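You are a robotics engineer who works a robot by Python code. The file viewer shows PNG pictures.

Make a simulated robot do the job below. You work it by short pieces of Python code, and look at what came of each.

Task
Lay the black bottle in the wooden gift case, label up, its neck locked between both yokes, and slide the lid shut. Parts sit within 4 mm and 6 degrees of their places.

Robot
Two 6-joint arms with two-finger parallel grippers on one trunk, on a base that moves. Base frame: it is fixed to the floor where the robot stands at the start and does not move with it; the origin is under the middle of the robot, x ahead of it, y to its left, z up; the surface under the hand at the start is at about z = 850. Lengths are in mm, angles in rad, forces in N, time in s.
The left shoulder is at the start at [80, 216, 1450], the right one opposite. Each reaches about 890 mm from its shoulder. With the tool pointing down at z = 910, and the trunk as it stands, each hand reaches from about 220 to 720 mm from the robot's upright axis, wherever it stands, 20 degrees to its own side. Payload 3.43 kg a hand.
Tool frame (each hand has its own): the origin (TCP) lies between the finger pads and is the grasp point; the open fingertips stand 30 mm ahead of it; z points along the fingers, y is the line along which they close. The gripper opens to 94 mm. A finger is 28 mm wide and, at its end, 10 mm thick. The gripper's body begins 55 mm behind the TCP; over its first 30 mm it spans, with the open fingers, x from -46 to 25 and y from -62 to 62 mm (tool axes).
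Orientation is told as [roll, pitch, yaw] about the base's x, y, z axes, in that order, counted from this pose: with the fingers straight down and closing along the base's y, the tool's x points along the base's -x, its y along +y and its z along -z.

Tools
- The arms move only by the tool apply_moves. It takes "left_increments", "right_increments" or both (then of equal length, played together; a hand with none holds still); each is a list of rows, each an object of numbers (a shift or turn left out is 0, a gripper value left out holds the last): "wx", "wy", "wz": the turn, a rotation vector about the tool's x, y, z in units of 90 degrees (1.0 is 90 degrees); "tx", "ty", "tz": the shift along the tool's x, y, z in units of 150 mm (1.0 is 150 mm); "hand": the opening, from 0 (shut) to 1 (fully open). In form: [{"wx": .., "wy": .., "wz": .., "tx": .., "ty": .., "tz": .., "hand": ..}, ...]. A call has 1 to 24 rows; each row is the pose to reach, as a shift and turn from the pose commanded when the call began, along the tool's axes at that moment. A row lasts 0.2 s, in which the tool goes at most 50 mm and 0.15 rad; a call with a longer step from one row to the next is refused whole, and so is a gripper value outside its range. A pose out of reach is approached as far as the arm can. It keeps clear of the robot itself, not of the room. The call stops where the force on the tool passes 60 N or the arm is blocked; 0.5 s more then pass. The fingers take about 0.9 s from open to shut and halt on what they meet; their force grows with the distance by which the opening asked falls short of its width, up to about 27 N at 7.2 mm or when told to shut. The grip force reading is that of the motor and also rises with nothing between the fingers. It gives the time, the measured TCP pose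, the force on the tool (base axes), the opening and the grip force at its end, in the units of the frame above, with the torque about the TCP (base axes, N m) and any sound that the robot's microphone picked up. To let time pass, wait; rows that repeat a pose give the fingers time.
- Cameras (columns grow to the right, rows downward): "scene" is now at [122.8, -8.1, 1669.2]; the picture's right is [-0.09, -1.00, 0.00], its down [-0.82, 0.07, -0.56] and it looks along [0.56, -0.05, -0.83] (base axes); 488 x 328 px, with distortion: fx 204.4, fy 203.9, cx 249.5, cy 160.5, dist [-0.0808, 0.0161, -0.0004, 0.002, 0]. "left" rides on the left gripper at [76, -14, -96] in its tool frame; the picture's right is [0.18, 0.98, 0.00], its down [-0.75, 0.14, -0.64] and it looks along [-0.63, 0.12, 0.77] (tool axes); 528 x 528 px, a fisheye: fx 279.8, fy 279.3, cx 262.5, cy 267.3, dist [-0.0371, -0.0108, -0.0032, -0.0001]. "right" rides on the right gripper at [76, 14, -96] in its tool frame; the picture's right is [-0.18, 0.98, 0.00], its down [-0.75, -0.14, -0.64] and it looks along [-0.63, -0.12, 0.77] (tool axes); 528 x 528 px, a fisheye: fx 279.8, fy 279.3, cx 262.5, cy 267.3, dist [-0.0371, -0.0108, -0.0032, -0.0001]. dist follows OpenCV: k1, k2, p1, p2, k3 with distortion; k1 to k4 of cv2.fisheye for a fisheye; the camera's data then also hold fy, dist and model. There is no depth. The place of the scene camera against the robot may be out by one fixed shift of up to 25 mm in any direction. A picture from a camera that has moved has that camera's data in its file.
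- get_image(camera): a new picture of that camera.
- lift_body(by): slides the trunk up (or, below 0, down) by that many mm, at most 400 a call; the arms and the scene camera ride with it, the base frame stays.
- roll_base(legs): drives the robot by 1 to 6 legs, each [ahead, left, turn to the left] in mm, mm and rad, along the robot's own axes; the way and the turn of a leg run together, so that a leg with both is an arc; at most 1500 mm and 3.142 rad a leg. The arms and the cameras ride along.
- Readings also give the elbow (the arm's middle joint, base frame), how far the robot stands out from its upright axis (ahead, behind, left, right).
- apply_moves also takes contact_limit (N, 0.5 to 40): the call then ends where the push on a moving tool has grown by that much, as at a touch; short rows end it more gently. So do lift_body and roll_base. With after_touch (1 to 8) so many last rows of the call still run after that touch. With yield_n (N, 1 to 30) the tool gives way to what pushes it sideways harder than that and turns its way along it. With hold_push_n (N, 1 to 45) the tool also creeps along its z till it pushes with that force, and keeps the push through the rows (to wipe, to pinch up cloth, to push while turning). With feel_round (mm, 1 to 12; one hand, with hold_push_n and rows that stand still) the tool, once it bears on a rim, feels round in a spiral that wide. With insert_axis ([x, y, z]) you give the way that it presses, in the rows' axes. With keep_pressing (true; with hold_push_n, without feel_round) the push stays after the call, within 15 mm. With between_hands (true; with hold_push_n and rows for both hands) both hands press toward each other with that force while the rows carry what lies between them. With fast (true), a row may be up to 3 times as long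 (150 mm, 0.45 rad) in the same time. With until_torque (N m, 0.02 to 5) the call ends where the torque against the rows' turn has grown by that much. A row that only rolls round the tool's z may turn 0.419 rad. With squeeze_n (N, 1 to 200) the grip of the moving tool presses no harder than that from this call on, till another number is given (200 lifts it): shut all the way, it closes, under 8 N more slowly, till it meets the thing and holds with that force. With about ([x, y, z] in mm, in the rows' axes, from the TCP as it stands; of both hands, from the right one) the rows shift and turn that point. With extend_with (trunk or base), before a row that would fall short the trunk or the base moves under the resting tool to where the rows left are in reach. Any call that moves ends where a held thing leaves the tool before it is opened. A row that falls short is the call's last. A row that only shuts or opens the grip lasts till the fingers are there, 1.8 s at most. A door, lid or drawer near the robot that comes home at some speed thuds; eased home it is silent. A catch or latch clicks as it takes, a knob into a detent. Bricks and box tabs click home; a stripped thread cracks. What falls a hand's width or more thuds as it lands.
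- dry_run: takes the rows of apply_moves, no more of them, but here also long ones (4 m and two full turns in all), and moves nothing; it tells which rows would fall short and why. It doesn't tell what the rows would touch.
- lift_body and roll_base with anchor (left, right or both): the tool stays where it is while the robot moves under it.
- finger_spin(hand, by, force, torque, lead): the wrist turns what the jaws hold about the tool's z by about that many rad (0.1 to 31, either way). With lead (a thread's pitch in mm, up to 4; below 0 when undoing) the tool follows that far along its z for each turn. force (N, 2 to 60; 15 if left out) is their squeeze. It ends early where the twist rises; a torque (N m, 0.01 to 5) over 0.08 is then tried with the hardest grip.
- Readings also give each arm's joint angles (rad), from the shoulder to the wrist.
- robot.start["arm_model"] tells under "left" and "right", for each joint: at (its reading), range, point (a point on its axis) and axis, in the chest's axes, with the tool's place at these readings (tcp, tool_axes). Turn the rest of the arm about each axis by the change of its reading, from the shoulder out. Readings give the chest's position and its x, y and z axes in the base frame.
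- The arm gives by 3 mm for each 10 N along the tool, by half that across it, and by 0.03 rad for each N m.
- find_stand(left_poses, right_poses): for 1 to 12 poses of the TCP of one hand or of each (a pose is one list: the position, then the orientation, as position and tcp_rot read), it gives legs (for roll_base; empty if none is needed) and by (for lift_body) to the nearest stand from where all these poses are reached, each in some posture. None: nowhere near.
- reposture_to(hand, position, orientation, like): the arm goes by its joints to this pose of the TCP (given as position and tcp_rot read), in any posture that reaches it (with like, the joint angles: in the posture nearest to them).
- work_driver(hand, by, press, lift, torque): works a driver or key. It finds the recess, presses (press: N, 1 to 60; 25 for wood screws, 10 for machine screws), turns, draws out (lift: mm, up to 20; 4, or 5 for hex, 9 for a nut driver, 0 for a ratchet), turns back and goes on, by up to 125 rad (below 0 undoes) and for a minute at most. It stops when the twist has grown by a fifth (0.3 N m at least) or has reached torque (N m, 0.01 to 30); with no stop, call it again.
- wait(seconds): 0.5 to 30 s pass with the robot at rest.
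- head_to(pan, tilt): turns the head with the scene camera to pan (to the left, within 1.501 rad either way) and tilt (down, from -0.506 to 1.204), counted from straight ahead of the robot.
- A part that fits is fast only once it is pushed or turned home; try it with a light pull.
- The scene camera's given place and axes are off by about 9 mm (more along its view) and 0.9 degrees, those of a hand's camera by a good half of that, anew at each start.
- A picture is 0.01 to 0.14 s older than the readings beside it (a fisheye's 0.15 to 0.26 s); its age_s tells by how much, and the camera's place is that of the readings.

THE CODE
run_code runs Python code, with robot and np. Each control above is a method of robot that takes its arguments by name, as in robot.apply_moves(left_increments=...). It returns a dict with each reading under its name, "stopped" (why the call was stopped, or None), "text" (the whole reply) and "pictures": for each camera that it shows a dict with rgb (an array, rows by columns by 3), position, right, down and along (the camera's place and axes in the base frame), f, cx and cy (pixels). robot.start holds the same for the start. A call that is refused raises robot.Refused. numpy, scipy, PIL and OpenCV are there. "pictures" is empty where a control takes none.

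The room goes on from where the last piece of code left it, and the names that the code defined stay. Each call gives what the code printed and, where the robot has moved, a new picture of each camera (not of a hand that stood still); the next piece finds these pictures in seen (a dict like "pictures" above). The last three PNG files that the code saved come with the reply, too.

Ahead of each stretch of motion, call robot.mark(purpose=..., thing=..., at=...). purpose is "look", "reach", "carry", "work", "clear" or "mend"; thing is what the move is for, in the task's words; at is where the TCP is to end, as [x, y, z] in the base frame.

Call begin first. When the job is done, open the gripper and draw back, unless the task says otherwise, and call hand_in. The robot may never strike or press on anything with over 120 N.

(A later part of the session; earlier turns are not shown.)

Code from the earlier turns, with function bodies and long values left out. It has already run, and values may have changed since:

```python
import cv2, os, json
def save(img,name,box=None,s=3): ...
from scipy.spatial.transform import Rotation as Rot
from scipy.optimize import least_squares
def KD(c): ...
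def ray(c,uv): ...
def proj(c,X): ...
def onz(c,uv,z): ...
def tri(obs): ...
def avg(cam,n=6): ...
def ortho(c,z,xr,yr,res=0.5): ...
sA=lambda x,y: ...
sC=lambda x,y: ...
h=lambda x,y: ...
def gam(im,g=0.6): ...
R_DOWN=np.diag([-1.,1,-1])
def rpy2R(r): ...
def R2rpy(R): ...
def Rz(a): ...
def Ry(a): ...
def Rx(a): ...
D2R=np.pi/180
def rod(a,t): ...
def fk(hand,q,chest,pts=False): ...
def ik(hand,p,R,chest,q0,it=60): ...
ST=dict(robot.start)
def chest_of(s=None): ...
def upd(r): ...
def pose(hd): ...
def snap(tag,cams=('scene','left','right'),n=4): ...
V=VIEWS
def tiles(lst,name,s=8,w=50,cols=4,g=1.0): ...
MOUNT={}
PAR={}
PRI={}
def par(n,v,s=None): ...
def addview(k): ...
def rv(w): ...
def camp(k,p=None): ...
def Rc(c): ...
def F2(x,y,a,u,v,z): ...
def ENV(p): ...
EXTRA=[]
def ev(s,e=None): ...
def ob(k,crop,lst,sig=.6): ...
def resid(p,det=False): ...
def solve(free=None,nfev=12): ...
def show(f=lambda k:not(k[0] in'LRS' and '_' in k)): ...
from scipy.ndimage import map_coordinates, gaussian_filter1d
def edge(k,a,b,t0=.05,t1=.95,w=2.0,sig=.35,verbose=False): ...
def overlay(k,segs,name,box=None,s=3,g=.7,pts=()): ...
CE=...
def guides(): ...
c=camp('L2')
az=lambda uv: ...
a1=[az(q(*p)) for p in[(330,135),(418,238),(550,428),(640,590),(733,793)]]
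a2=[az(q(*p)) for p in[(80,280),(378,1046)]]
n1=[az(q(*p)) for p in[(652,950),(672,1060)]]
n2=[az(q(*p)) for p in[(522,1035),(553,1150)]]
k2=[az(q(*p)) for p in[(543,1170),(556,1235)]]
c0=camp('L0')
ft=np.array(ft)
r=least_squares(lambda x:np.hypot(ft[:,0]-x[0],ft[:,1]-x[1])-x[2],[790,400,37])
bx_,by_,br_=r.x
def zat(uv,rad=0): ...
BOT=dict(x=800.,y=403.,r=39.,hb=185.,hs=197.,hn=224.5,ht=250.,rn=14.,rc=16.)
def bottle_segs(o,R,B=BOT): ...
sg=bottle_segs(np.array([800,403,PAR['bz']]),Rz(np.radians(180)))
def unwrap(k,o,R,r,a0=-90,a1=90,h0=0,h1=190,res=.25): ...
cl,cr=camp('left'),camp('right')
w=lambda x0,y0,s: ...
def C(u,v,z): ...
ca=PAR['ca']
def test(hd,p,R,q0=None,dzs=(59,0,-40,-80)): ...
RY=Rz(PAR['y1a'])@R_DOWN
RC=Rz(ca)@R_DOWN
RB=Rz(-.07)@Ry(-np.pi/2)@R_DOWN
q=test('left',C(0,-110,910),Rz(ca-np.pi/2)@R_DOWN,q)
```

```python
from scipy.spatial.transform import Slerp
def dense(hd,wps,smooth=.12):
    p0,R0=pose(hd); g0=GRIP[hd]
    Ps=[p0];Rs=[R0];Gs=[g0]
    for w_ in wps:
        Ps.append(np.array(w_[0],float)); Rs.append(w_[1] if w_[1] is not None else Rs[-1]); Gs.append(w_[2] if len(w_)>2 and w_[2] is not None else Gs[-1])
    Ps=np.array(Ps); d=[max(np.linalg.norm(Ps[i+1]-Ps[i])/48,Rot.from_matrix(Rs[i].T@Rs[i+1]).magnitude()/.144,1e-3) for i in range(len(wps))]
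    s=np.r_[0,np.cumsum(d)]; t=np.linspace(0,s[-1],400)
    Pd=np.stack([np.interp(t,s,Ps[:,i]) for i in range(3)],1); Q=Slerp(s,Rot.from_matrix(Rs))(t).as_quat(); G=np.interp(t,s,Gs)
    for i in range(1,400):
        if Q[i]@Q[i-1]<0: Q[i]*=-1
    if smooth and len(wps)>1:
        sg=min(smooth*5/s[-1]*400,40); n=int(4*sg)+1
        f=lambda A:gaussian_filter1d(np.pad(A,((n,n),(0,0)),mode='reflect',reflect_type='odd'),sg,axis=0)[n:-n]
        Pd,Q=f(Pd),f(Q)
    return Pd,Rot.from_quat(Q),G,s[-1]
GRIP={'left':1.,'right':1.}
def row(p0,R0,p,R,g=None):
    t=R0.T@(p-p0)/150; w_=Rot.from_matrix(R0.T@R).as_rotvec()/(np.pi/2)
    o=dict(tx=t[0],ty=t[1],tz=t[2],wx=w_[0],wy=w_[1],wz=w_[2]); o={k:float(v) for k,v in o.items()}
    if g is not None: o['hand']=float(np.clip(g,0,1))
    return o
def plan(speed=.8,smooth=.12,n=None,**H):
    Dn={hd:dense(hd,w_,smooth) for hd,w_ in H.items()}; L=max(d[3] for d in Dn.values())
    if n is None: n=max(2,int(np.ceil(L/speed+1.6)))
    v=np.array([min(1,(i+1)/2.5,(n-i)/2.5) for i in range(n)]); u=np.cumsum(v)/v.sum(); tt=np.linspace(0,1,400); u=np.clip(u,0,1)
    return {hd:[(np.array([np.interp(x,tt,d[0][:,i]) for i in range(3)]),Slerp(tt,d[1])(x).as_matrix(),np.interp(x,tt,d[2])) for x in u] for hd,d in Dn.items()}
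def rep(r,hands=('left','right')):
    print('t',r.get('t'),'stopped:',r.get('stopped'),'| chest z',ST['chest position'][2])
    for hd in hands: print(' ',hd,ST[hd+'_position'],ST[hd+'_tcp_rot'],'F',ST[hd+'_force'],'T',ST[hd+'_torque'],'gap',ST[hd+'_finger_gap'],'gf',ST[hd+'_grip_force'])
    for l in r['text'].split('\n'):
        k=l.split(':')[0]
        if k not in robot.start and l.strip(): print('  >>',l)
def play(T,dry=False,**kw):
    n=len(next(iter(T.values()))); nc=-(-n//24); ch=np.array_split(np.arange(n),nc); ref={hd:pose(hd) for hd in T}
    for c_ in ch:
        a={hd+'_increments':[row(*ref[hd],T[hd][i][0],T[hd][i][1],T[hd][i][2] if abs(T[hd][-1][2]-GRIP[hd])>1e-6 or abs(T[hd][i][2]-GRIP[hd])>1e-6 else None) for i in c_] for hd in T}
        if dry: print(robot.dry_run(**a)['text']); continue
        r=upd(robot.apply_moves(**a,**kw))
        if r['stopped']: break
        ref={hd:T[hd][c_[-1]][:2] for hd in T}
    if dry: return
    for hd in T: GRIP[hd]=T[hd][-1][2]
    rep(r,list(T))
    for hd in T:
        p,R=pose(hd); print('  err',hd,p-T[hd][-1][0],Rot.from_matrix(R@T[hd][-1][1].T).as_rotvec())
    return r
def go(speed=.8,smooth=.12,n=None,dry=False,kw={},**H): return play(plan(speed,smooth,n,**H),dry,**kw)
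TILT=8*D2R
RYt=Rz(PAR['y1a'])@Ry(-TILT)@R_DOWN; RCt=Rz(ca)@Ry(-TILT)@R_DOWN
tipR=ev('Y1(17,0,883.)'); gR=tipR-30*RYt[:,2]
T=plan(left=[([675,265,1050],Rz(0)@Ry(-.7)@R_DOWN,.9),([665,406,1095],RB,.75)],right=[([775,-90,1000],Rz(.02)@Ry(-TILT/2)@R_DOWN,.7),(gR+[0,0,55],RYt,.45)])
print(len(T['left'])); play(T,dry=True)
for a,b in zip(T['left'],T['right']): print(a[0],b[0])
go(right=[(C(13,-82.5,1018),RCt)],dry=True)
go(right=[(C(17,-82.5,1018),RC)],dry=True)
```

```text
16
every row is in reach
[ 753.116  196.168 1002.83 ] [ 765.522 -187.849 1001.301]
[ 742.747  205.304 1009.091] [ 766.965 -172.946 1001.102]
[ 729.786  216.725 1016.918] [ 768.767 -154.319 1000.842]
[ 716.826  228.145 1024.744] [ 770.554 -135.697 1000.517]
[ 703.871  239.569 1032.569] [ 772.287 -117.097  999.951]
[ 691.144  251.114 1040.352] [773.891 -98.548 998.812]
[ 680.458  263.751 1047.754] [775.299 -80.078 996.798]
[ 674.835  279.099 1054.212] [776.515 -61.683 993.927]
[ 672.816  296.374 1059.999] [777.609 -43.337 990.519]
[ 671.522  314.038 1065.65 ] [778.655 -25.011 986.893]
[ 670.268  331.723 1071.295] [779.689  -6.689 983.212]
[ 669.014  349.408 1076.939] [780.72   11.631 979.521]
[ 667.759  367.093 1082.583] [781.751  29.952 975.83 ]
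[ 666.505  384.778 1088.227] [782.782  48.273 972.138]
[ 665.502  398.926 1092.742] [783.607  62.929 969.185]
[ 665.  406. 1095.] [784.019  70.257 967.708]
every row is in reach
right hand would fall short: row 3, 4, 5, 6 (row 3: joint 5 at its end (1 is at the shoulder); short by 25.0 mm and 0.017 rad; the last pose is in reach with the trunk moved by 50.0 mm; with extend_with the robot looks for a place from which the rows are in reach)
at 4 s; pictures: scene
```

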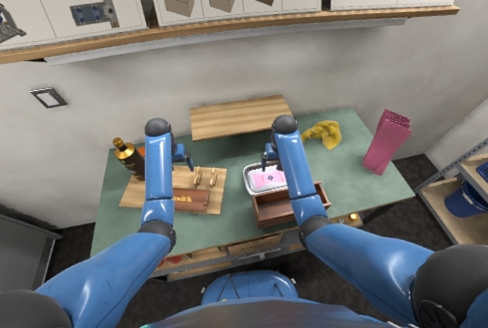

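```python
robot.mark(purpose='reach',thing='lower yoke',at=[float(x) for x in gR])
r=play(T); snap(3)
print(ST['left_joint angles'],ST['right_joint angles'])
def yoke_segs(Y):
    S=[]
    for s in'-+':
        S+=[(f'{Y}(-yW,{s}yT,yz)',f'{Y}(-yr,{s}yT,yz)'),(f'{Y}(yW,{s}yT,yz)',f'{Y}(yr,{s}yT,yz)'),(f'{Y}({s}yW,-yT,yz)',f'{Y}({s}yW,yT,yz)'),(f'{Y}({s}yr,-yT,yz)',f'{Y}({s}yr,yT,yz)'),(f'{Y}(-yW,{s}yT,yz)',f'{Y}(-yW,{s}yT,bz)')]
    return S+[(f'{Y}(-yW,-yT,bz)',f'{Y}(-yW,yT,bz)')]
overlay('R3',yoke_segs('Y1')+yoke_segs('Y2'),'a.png',(170,70,390,240),6,1)
```

```text
t 7.9 stopped: None | chest z 1450.1
  left [666.2, 403.9, 1096.0] [0.186, -1.566, -0.258] F [0.6, 0.4, 0.4] T [-0.01, -0.02, -0.01] gap 70.0 gf 0.2
  right [784.9, 68.8, 966.9] [0.004, -0.135, -0.074] F [0.7, 0.4, 0.6] T [-0.01, 0.0, -0.01] gap 43.1 gf 0.1
  >> left joints allow a turn about the tool's z of: [1.571, -4.363]
  >> right joints allow a turn about the tool's z of: [2.094, -3.665]
  err left [ 1.2 -2.1  1. ] [ 0.001  0.005 -0.002]
  err right [ 0.881 -1.457 -0.808] [0.004 0.004 0.003]
[0.911, -0.03, 0.0, 1.747, 1.485, -1.075, -1.401] [-0.607, 0.702, 0.0, 0.902, -0.091, -1.506, 0.771]
at 8 s; pictures: scene, right, left, a.png
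```

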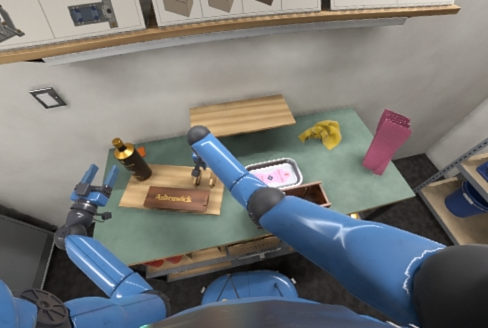

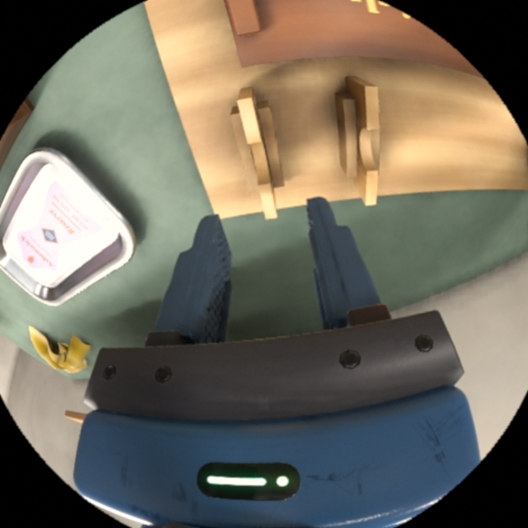

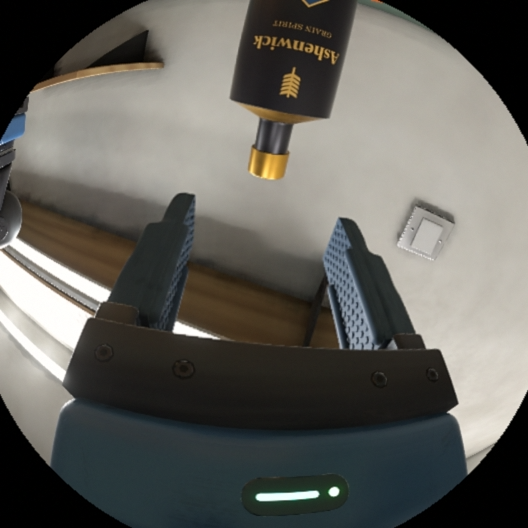

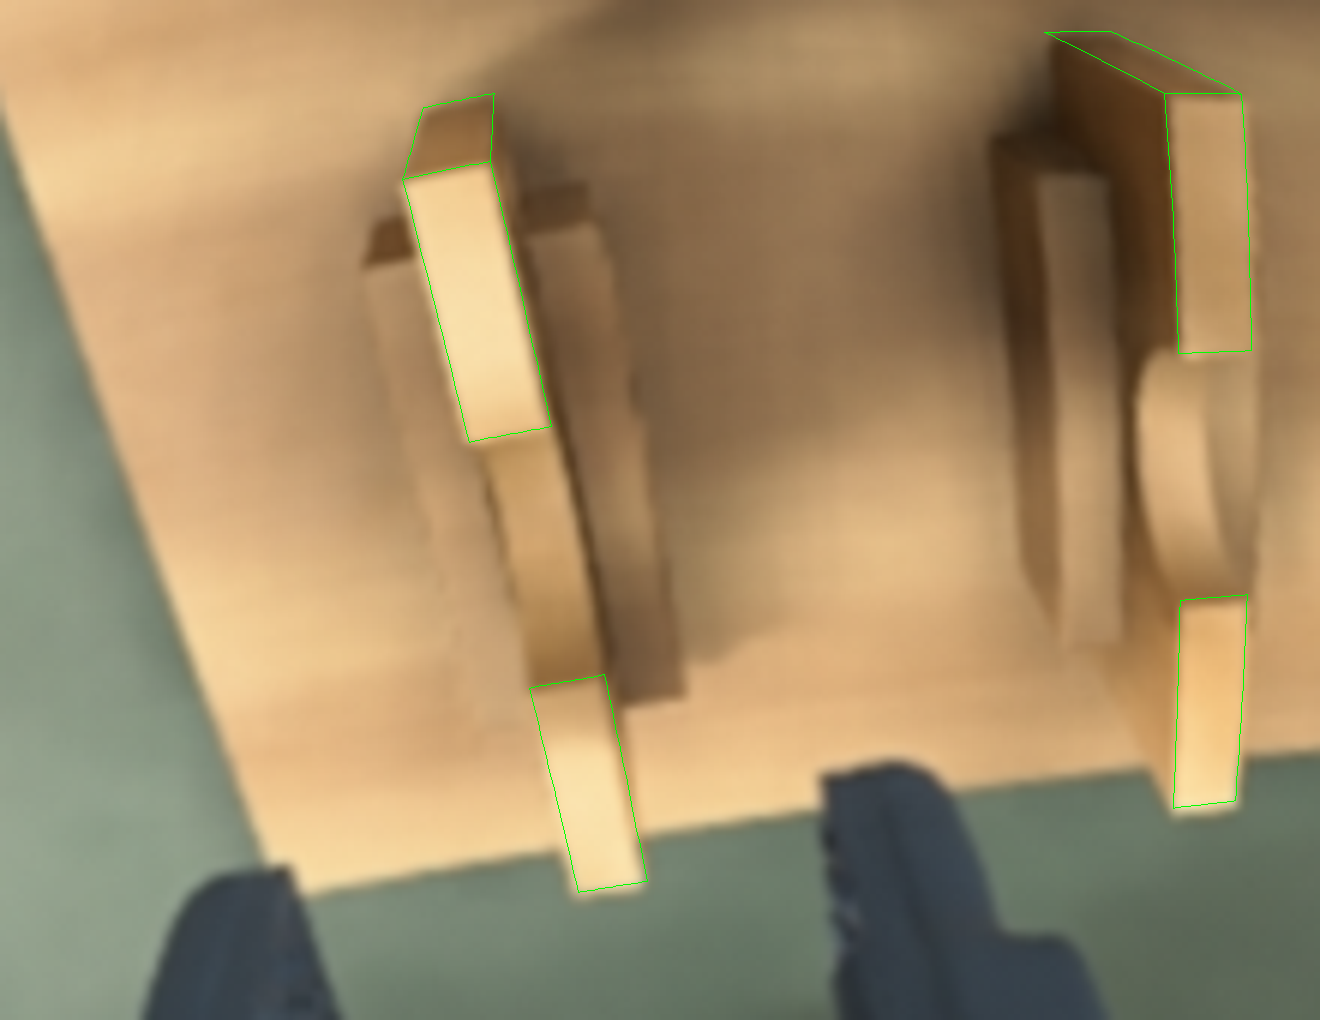

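```python
addview('R3')
for Y in('Y1','Y2'):
    for s in'-+':
        for a,b in(('-yW','-yr'),('yr','yW')): edge('R3',f'{Y}({a},{s}yT,yz)',f'{Y}({b},{s}yT,yz)',.1,.9,w=1.8)
        edge('R3',f'{Y}({s}yW,-yT,yz)',f'{Y}({s}yW,yT,yz)',.25,.75,w=1.8)
    edge('R3',f'{Y}(yr,-yT,yz)',f'{Y}(yr,yT,yz)',.25,.75,w=1.8)
edge('R3','Y1(-yW,-yT,bz)','Y1(-yW,yT,bz)',.25,.75,w=1.8)
ob('R3',(170,70,6),[('Y1(kW,yT+9,kz)',686,694),('Y1(-kW,yT+9,kz)',597,219),('Y1(-kW,-yT-9,kz)',362,268)],1); par('kW',30,5)
ob('L2',(80,80,7),[('Y2(kW,yT+9,kz)',866,885),('Y2(-kW,yT+9,kz)',995,445)],1); ob('L1',(60,70,5),[('Y2(kW,yT+9,kz)',590,1060),('Y2(-kW,yT+9,kz)',620,838)],1)
solve(); show(lambda k:k[0] in'ykc' or k in('bz','tz'))
ca=PAR['ca']; RYt=Rz(PAR['y1a'])@Ry(-TILT)@R_DOWN; RCt=Rz(ca)@Ry(-TILT)@R_DOWN
gR=ev('Y1(17,0,kz+4)')-30*RYt[:,2]; print(gR)
r=go(right=[(gR,RYt,.25)],speed=.5)
def grip(hd,g,**kw):
    r=upd(robot.apply_moves(**{hd+'_increments':[{'hand':float(g)}]},**kw)); GRIP[hd]=g; rep(r,[hd]); return r
if not r['stopped'] and np.linalg.norm(ST['right_force'])<4: r=grip('right',0)
snap(4,('right',)); overlay('R4',yoke_segs('Y1')+yoke_segs('Y2'),'a.png',(170,70,420,270),5,1)
```

```text
cost 120.87573875924907 n 1769
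cx=634.2(0.9)  cy=-244.8(0.5)  cW=50.3(0.2)  cL=137.7(0.4)  ct=7.7(0.1)  cz=954.8(1.1)  cwi=42.3(0.1)  y1x=770.9(0.9)  y1y=70.8(0.4)  y2x=776.4(0.9)  y2y=141.2(0.4)  yW=42.7(0.1)  yT=4.0(0.0)  yz=898.0(1.1)  bz=858.8(1.2)  yr=14.6(0.1)  kz=878.2(1.3)  tz=850.9(1.3)  ca=0.2119(0.0015)  y1a=-0.0799(0.0022)  y2a=-0.0791(0.0022)  kW=29.9(0.3)
[783.662  69.814 911.899]
t 8.9 stopped: None | chest z 1449.9
  right [785.6, 69.1, 913.1] [-0.001, -0.138, -0.081] F [0.4, -0.2, -1.0] T [0.02, 0.01, 0.01] gap 23.2 gf 0.0
  >> right joints allow a turn about the tool's z of: [2.094, -3.665]
  err right [ 1.938 -0.714  1.201] [-0.001  0.002 -0.001]
t 9.7 stopped: None | chest z 1449.9
  right [785.7, 69.3, 913.1] [-0.001, -0.138, -0.081] F [0.0, -0.1, -0.2] T [-0.01, 0.0, 0.0] gap 7.5 gf 27.1
  >> left_mean force: [-0.15, 0.25, -0.18]
  >> right_mean force: [-0.12, -0.06, 0.43]
  >> right joints allow a turn about the tool's z of: [2.094, -3.665]
at 10 s; pictures: scene, right, left, a.png
```

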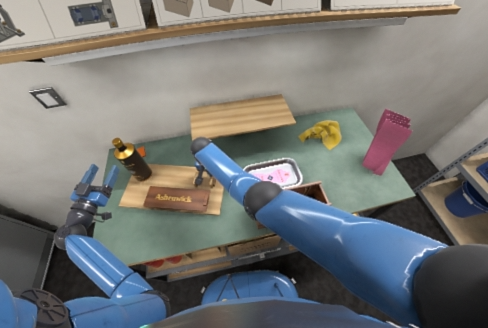

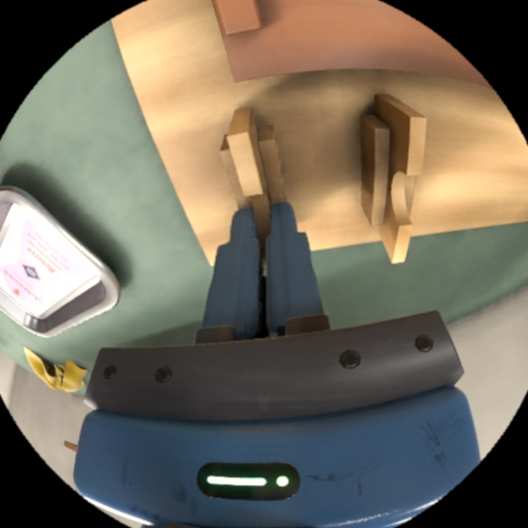

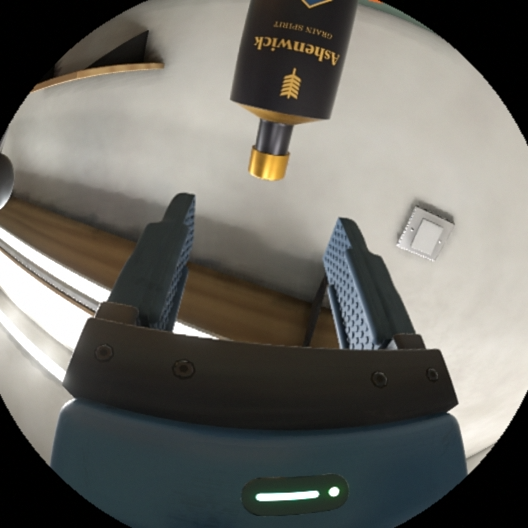

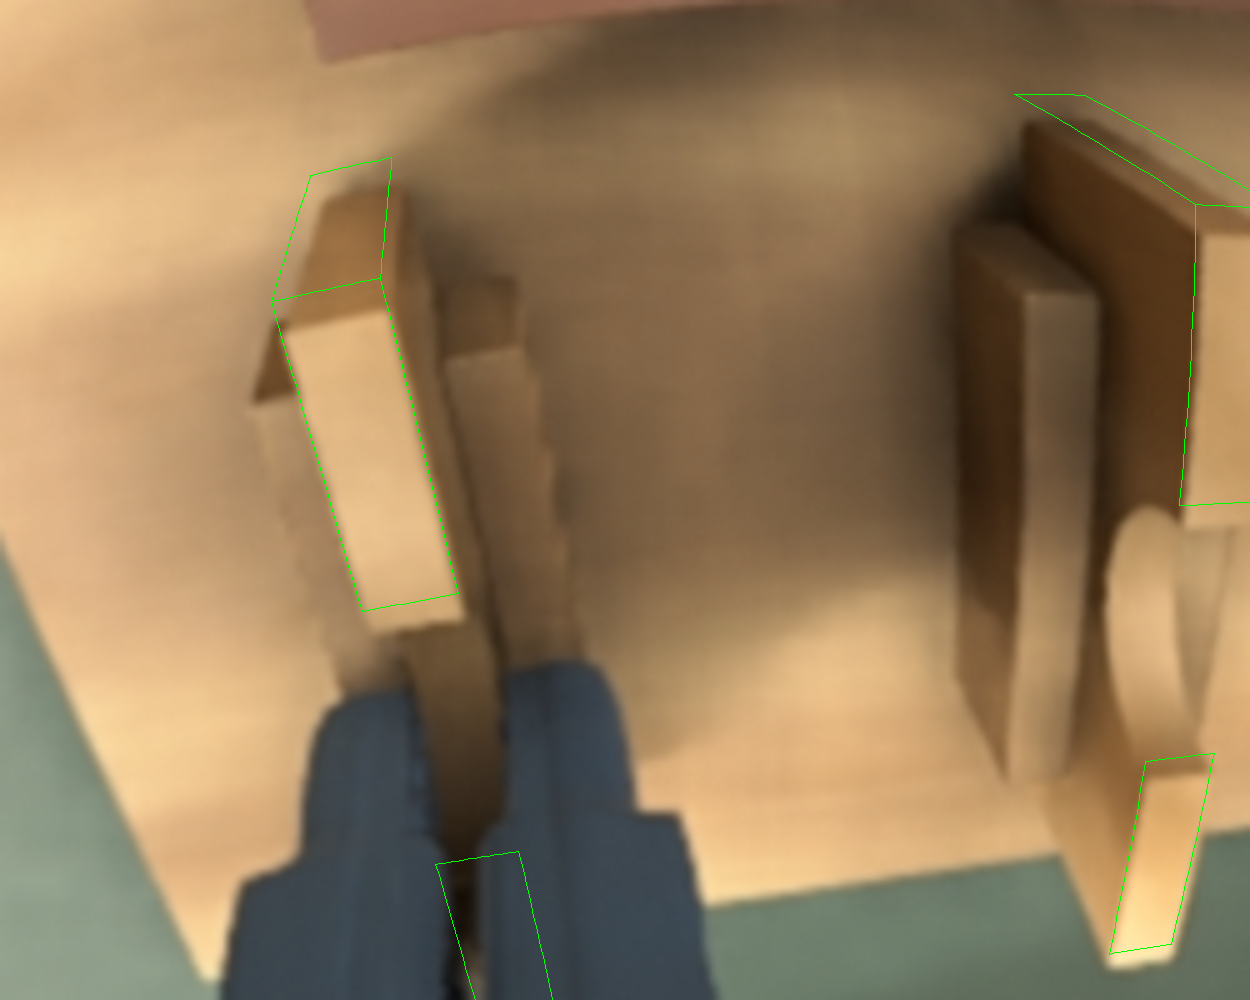

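```python
for k in('R3','R4','L3'):
    v=V[k]; p,R=v['tcp']; print(k,v['position']-(p+R@MOUNT[v['cam']][0]))
def addview(k):
    if f'{k}_t0' not in PAR:
        for i in range(3): par(f'{k}_t{i}',0,1.); par(f'{k}_r{i}',0,.0015)
    V[k]['R']=Rc(V[k])
for k in list(PRI):
    if k[0] in'LRS' and '_t' in k: PRI[k]=(0,1.)
    if k[0] in'LRS' and '_r' in k: PRI[k]=(0,.0015)
def toolview(k):
    v=dict(V[k]); pos,R=MOUNT[v['cam']]; v.update(position=pos,R=R); V['t'+k]=v; return 't'+k
def tcp_vis(k):
    c=camp(k); m=camp(V[k]['cam']); R=c['RR']@m['RR'].T; return c['position']-R@m['position'],R
addview('R4')
ob('R4',(170,70,5),[('Y2(-yW,-yT,yz)',1203,234),('Y2(yW,-yT,yz)',1109,967),('Y2(yW,yT,yz)',1172,959),('Y2(-yW,-yT,bz)',1026,124),('LD(lW,-lL,lz)',324,65),('B(bW,-bL,bz)',205,980)],.8)
solve()
for s in'-+':
    for a,b in(('-yW','-yr'),('yr','yW')): edge('R4',f'Y2({a},{s}yT,yz)',f'Y2({b},{s}yT,yz)',.1,.9,w=1.8)
    edge('R4',f'Y2({s}yW,-yT,yz)',f'Y2({s}yW,yT,yz)',.25,.75,w=1.8)
solve(); show(lambda k:k[0] in'ykc' or k in('bz','tz') or k[:2] in('R3','R4','ri'))
print(tcp_vis('R3')[0],tcp_vis('R4')[0])
p,R=tcp_vis('R4'); o=R.T@(ev('Y1(0,0,yz)')-p); RH=R.T@Rz(PAR['y1a']); print(o,RH)
par('h1x',o[0],1.5); par('h1y',0,.7); par('h1z',o[2],1); par('h1p',np.arctan2(-RH[2,0],-RH[0,0]),.01)
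def _h1(e,p):
    Rh=Ry(-p['h1p'])@R_DOWN; e['H1']=lambda a,n,s:np.array([p['h1x'],p['h1y'],p['h1z']])+Rh@[a,n,s]
EXTRA.append(_h1); print(Ry(-PAR['h1p'])@R_DOWN)
k=toolview('R4')
HS=[('H1(-yW,-yT,0)','H1(-yr,-yT,0)'),('H1(-yW,yT,0)','H1(-yr,yT,0)'),('H1(-yW,-yT,0)','H1(-yW,yT,0)'),('H1(-yr,-yT,0)','H1(-yr,yT,0)'),('H1(-yW,-yT,bz-yz)','H1(-yW,yT,bz-yz)')]
overlay(k,HS,'a.png',(190,90,320,230),6,1)
def tcp_for(pt_tool,target,R): return np.array(target,float)-R@pt_tool
pre=tcp_for(ev('H1(0,0,bz-yz)'),C(0,PAR['gv'],PAR['cz']+7),RCt); print(pre)
p0=pose('right')[0]
T=plan(right=[(p0+[0,0,45],RYt),([765,-30,1020],Rz(.05)@Ry(-TILT)@R_DOWN),(pre+[25,50,12],RCt),(pre,RCt)],smooth=.08)
for a in T['right']: print(a[0])
play(T,dry=True)
```

```text
R3 [-0.326  0.798  0.847]
R4 [-0.265  0.692 -0.318]
L3 [ 1.324 -0.036 -1.141]
cost 94.78200031122157 n 1781
cost 96.37219122318513 n 1944
right_t0=-1.2(0.3)  right_r0=-0.0069(0.0019)  right_t1=-1.7(0.7)  right_r1=-0.0064(0.0016)  right_t2=1.9(1.0)  right_r2=0.0051(0.0014)  cx=634.8(1.0)  cy=-244.7(0.8)  cW=50.4(0.2)  cL=137.9(0.6)  ct=7.8(0.1)  cz=954.5(1.2)  cwi=42.5(0.2)  y1x=771.5(1.0)  y1y=70.8(0.5)  y2x=777.0(1.0)  y2y=141.1(0.5)  yW=42.7(0.2)  yT=4.0(0.0)  yz=897.9(1.1)  bz=859.0(1.2)  yr=14.6(0.1)  kz=878.0(1.4)  tz=850.2(1.5)  ca=0.2123(0.0018)  y1a=-0.0794(0.0025)  y2a=-0.0791(0.0022)  R3_t0=0.4(0.5)  R3_r0=-0.0003(0.0014)  R3_t1=0.0(0.5)  R3_r1=0.0002(0.0014)  R3_t2=-0.9(0.5)  R3_r2=0.0003(0.0013)  kW=29.9(0.4)  R4_t0=-2.0(0.5)  R4_r0=-0.0004(0.0014)  R4_t1=-0.2(0.5)  R4_r1=0.0003(0.0014)  R4_t2=-0.3(0.5)  R4_r2=0.0002(0.0013)
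[784.957  69.564 966.828] [783.553  69.953 912.524]
[13.995 -0.134 12.822] [[-0.99   0.002 -0.138]
 [ 0.002  1.     0.001]
 [ 0.138  0.001 -0.99 ]]
[[-0.99   0.    -0.138]
 [ 0.     1.     0.   ]
 [ 0.138  0.    -0.99 ]]
[ 664.115 -323.36  1015.022]
[785.611  68.874 928.211]
[784.267  62.426 955.225]
[778.802  36.211 978.584]
[772.126   4.237 998.593]
[ 764.657  -28.594 1015.464]
[ 754.321  -64.183 1020.869]
[ 742.926 -100.789 1022.043]
[ 731.503 -137.424 1023.1  ]
[ 720.079 -174.058 1024.157]
[ 708.656 -210.692 1025.213]
[ 697.138 -247.272 1026.11 ]
[ 683.787 -282.805 1023.89 ]
[ 670.815 -309.923 1018.221]
[ 664.115 -323.36  1015.022]
every row is in reach
at 10 s; pictures: scene, a.png
```

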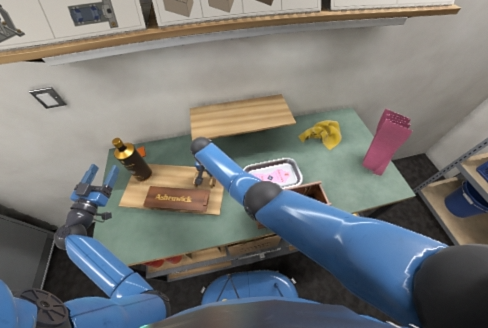

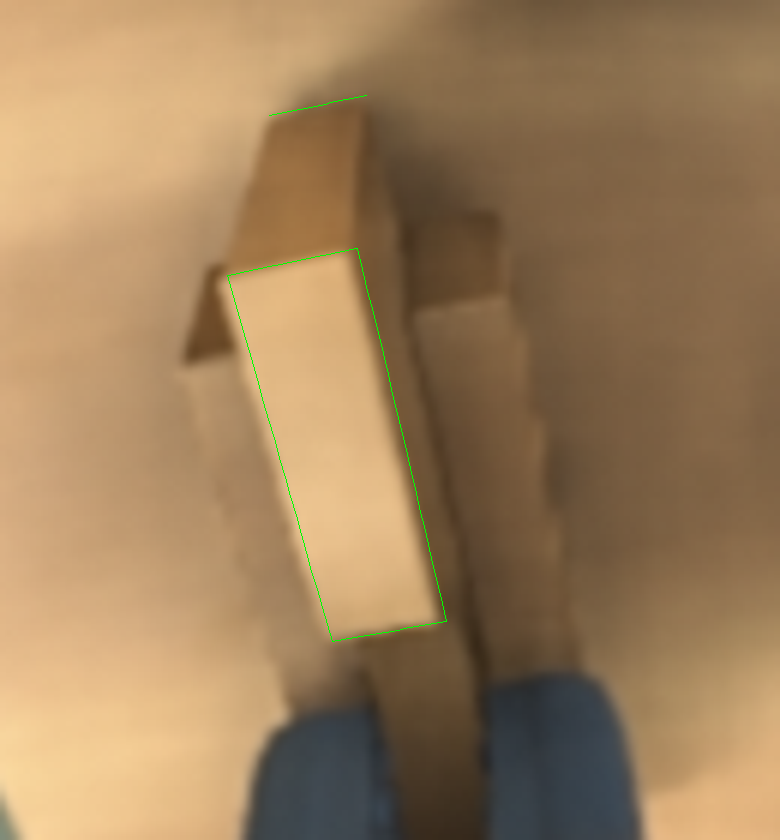

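```python
seat=tcp_for(ev('H1(0,0,bz-yz)'),C(0,PAR['gv'],PAR['tz']+8),RCt)
robot.mark(purpose='carry',thing='lower yoke',at=[float(x) for x in seat])
T=plan(right=[(p0+[0,0,62],pose('right')[1]),([765,-30,1020],Rz(.05)@Ry(-TILT)@R_DOWN),(pre+[22,50,12],RCt),(pre+[0,0,2],RCt)],smooth=.06)
print([a[0] for a in T['right'][:3]])
r=play(T); snap(5,('right','scene'))
overlay('R5',list(CE.values())+guides(),'a.png',(100,40,400,300),4,.7)
```

```text
[array([785.7  ,  69.299, 927.558]), array([785.575,  68.699, 956.078]), array([782.283,  52.907, 981.725])]
t 13.1 stopped: None | chest z 1449.0
  right [661.9, -322.1, 1015.0] [0.0, -0.141, 0.209] F [0.2, 0.2, -0.5] T [0.01, 0.0, 0.02] gap 7.2 gf 27.1
  >> right joints allow a turn about the tool's z of: [3.142, -2.618]
  err right [-2.215  1.26  -2.022] [ 0.    -0.001 -0.003]
at 13 s; pictures: scene, right, left, a.png
```

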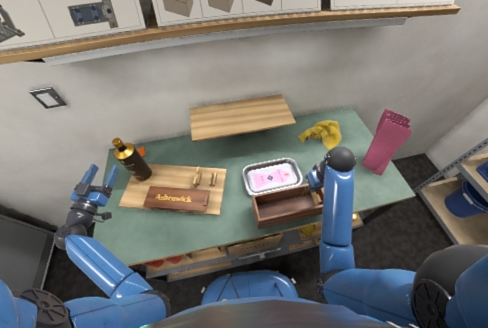

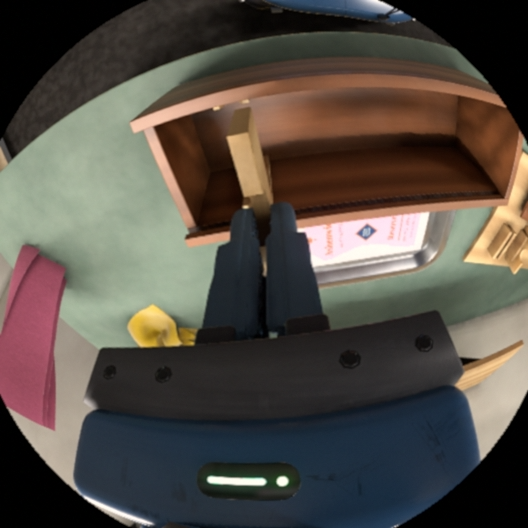

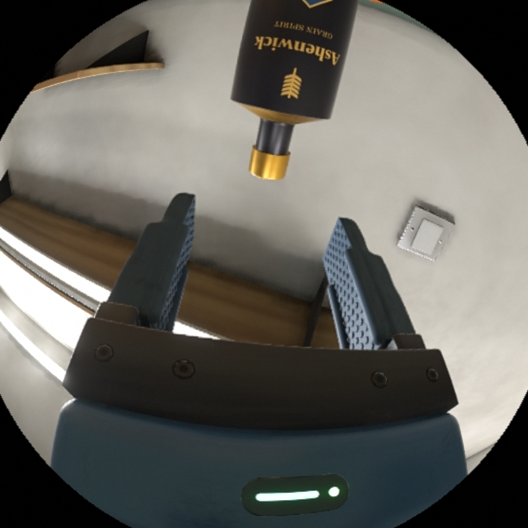

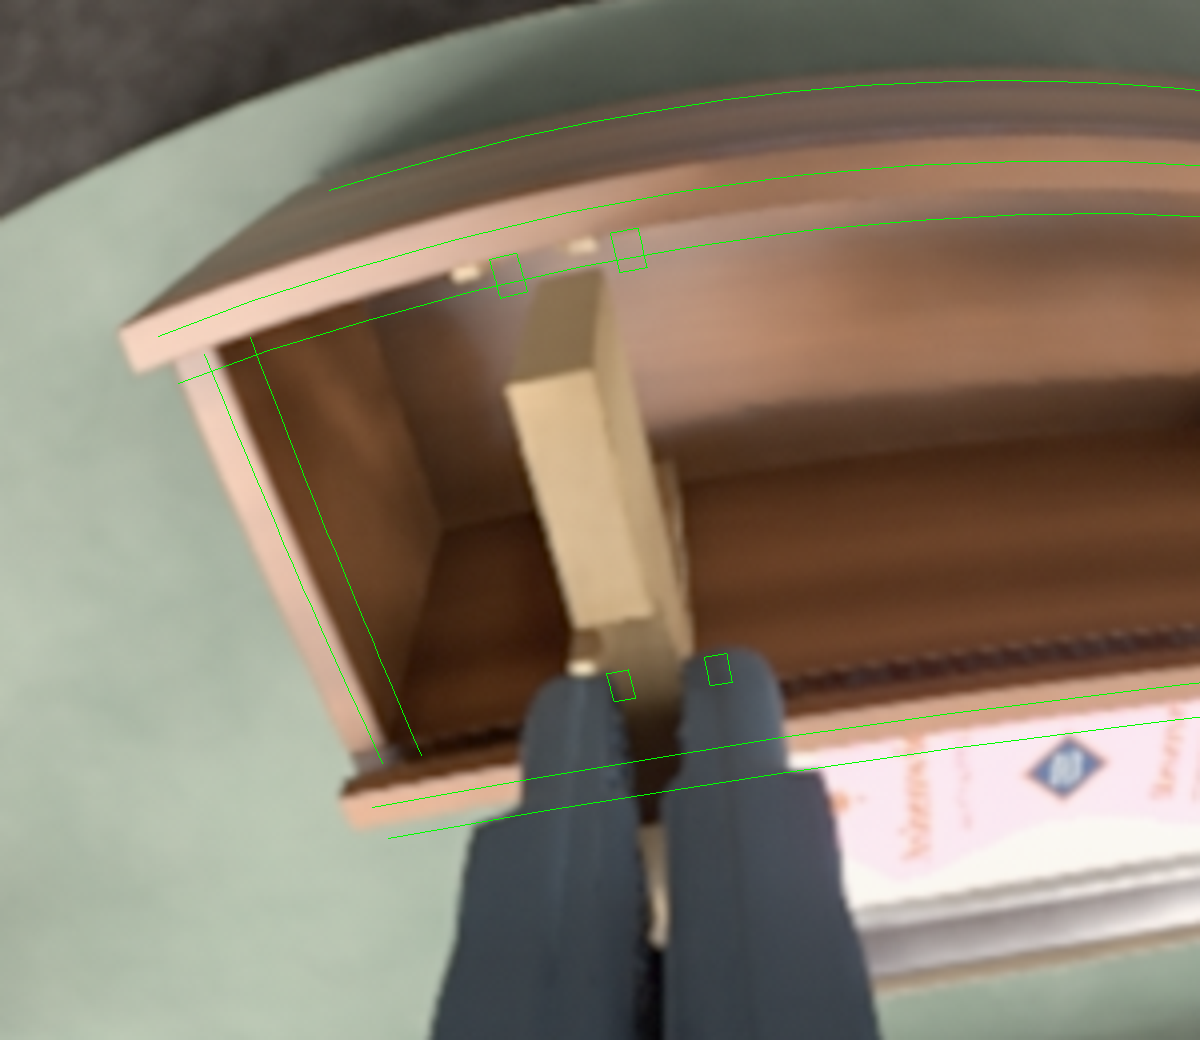

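```python
BE=[('B(-bW,-bL,bz)','B(bW,-bL,bz)'),('B(bW,-bL,bz)','B(bW,bL,bz)'),('B(-bW,-bL,bz)','B(-bW,bL,bz)')]
overlay('R5',list(CE.values())+BE+yoke_segs('Y2'),'a.png',(368,60,528,300),5,.7)
overlay('S2',list(CE.values())+BE,'b.png',(190,150,350,240),8,.7)
overlay('S5',list(CE.values())+BE,'c.png',(190,150,350,240),8,.7)
for k in('S2','S3','S5'): print(V[k]['position'],V[k]['along'],V[k]['right'])
v=V['R5']; p,R=v['tcp']; print(v['position']-(p+R@MOUNT['right'][0]))
print(fk('right',ST['right_joint angles'],chest_of())[0],ST['right_joint angles'],ST['chest position'],ST['chest axes'])
```

```text
[ 333.2  -89.4 1669.5] [ 0.565 -0.001 -0.825] [ 0.    -1.     0.001]
[ 336.1  -91.3 1669.2] [ 0.564  0.    -0.826] [-0. -1. -0.]
[ 336.   -91.2 1669.2] [ 0.564  0.    -0.826] [ 0. -1. -0.]
[-0.248  0.72   1.133]
[ 659.682 -321.4   1014.582] [0.171, -0.019, 0.0, 2.129, 0.044, -1.974, -0.274] [212.6, -92.7, 1449.0] [[0.9962, 0.0872, 0.0], [-0.0872, 0.9962, 0.0001], [0.0, -0.0001, 1.0]]
at 13 s; pictures: a.png, b.png, c.png
```

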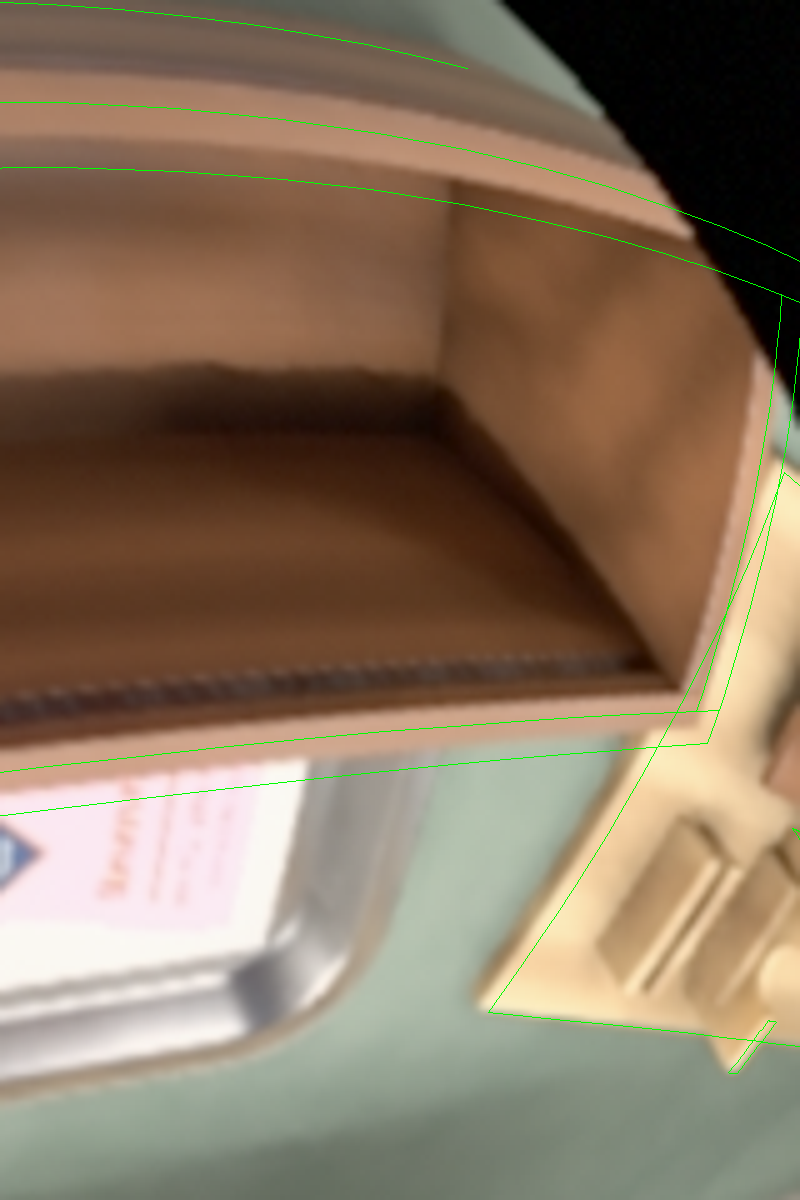

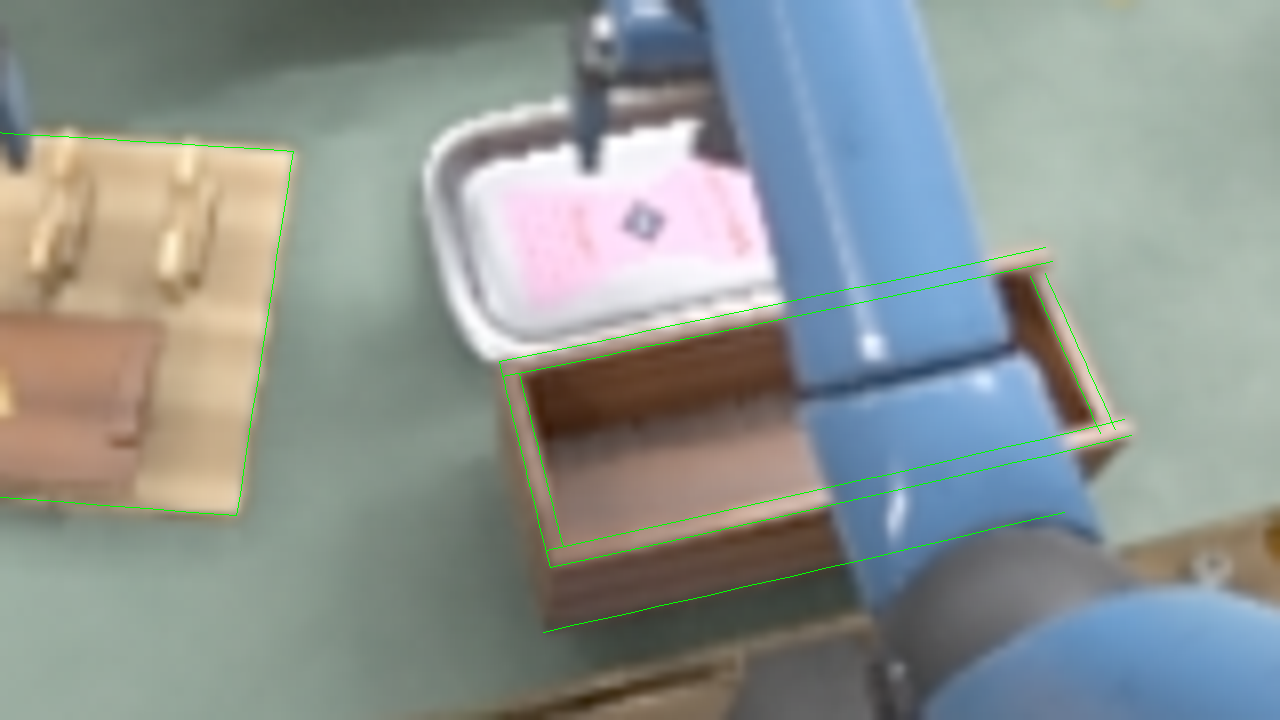

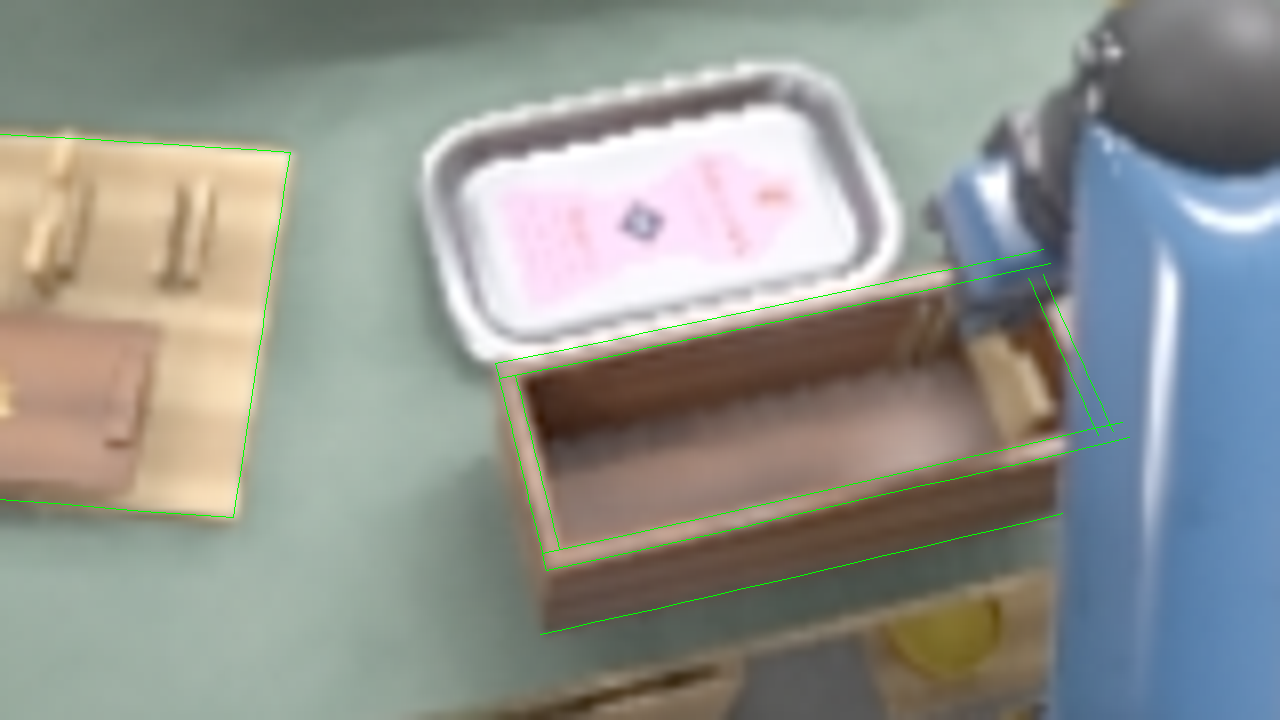

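```python
def addview(k,st=3.,sr=.004):
    for i in range(3):
        if f'{k}_t{i}' not in PAR: par(f'{k}_t{i}',0,st); par(f'{k}_r{i}',0,sr)
        PRI[f'{k}_t{i}']=(0,st); PRI[f'{k}_r{i}']=(0,sr)
    V[k]['R']=Rc(V[k])
for k in('R3','R4','R5'): addview(k)
ob('R5',(100,40,4),[('C(-cW,-cL,cz)',119,331),('C(-cwi,-cL,cz)',138,375),('C(cwi,-cL,cz)',339,800),('C(cW,-cL,cz)',353,831),('C(cwi,-cL+ct,tz+ct)',442,528)],1)
ob('R5',(368,60,5),[('C(cwi,cL-ct,cz)',682,690),('B(bW,-bL,bz)',481,1005),('Y2(yW,0,yz)',730,1071)],1)
solve()
for k,e,a,b in[('R5','no',.02,.8),('R5','ni',.05,.14),('R5','ni',.55,.8),('R5','fi',.02,.11),('R5','fi',.31,.95),('R5','fo',.33,.7),('R5','li',.3,.92),('R5','ro',.1,.92),('R5','ri',.1,.92),('R5','nb',.05,.9)]: edge(k,*CE[e],a,b,verbose=True)
k=toolview('R5')
overlay(k,HS,'b.png',(200,90,290,210),9,.8)
solve(); show(lambda k:k[0] in'ykce' or k in('bz','tz') or k[:2] in('R5','ri'))
overlay('R5',list(CE.values())+guides(),'a.png',(120,80,320,260),6,.7)
```

```text
cost 96.42408002848016 n 1960
R5 C(-cW,-cL,cz) C(-cW,cL,cz) 80 / 80 -0.32 0.11
R5 C(-cwi,-cL,cz) C(-cwi,cL,cz) 44 / 44 -0.35 0.06
R5 C(-cwi,-cL,cz) C(-cwi,cL,cz) 80 / 80 -0.43 0.14
R5 C(cwi,-cL,cz) C(cwi,cL,cz) 34 / 34 -0.26 0.13
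R5 C(cwi,-cL,cz) C(cwi,cL,cz) 80 / 80 -0.0 0.08
R5 C(cW,-cL,cz) C(cW,cL,cz) 73 / 80 -0.27 0.16
R5 C(-cwi,cL-ct,cz) C(cwi,cL-ct,cz) 53 / 53 0.23 0.07
R5 C(-cwi,-cL,ez) C(cwi,-cL,ez) 70 / 80 -0.08 0.36
R5 C(-cwi,-cL+ct,ez) C(cwi,-cL+ct,ez) 80 / 80 0.5 0.18
R5 C(-cW,-cL,tz) C(-cW,cL,tz) 80 / 80 0.37 0.3
cost 103.56762120973166 n 2556
right_t0=-1.1(0.3)  right_r0=-0.0057(0.0018)  right_t1=-1.6(0.7)  right_r1=-0.0068(0.0017)  right_t2=2.2(1.1)  right_r2=0.0050(0.0014)  cx=634.8(1.0)  cy=-245.1(0.8)  cW=50.4(0.2)  cL=138.1(0.5)  ct=7.7(0.1)  cz=953.9(1.2)  ez=941.7(1.2)  cwi=42.5(0.2)  y1x=771.3(1.1)  y1y=70.7(0.6)  y2x=776.8(1.1)  y2y=141.0(0.6)  yW=42.6(0.2)  yT=4.0(0.0)  yz=897.2(1.2)  bz=858.3(1.3)  yr=14.6(0.1)  kz=877.4(1.4)  tz=849.4(1.5)  ca=0.2123(0.0019)  y1a=-0.0786(0.0029)  y2a=-0.0790(0.0025)  kW=29.9(0.4)  R5_t0=2.5(0.7)  R5_r0=0.0010(0.0024)  R5_t1=5.6(1.1)  R5_r1=0.0042(0.0021)  R5_t2=0.7(0.6)  R5_r2=-0.0005(0.0015)
at 13 s; pictures: b.png, a.png
```

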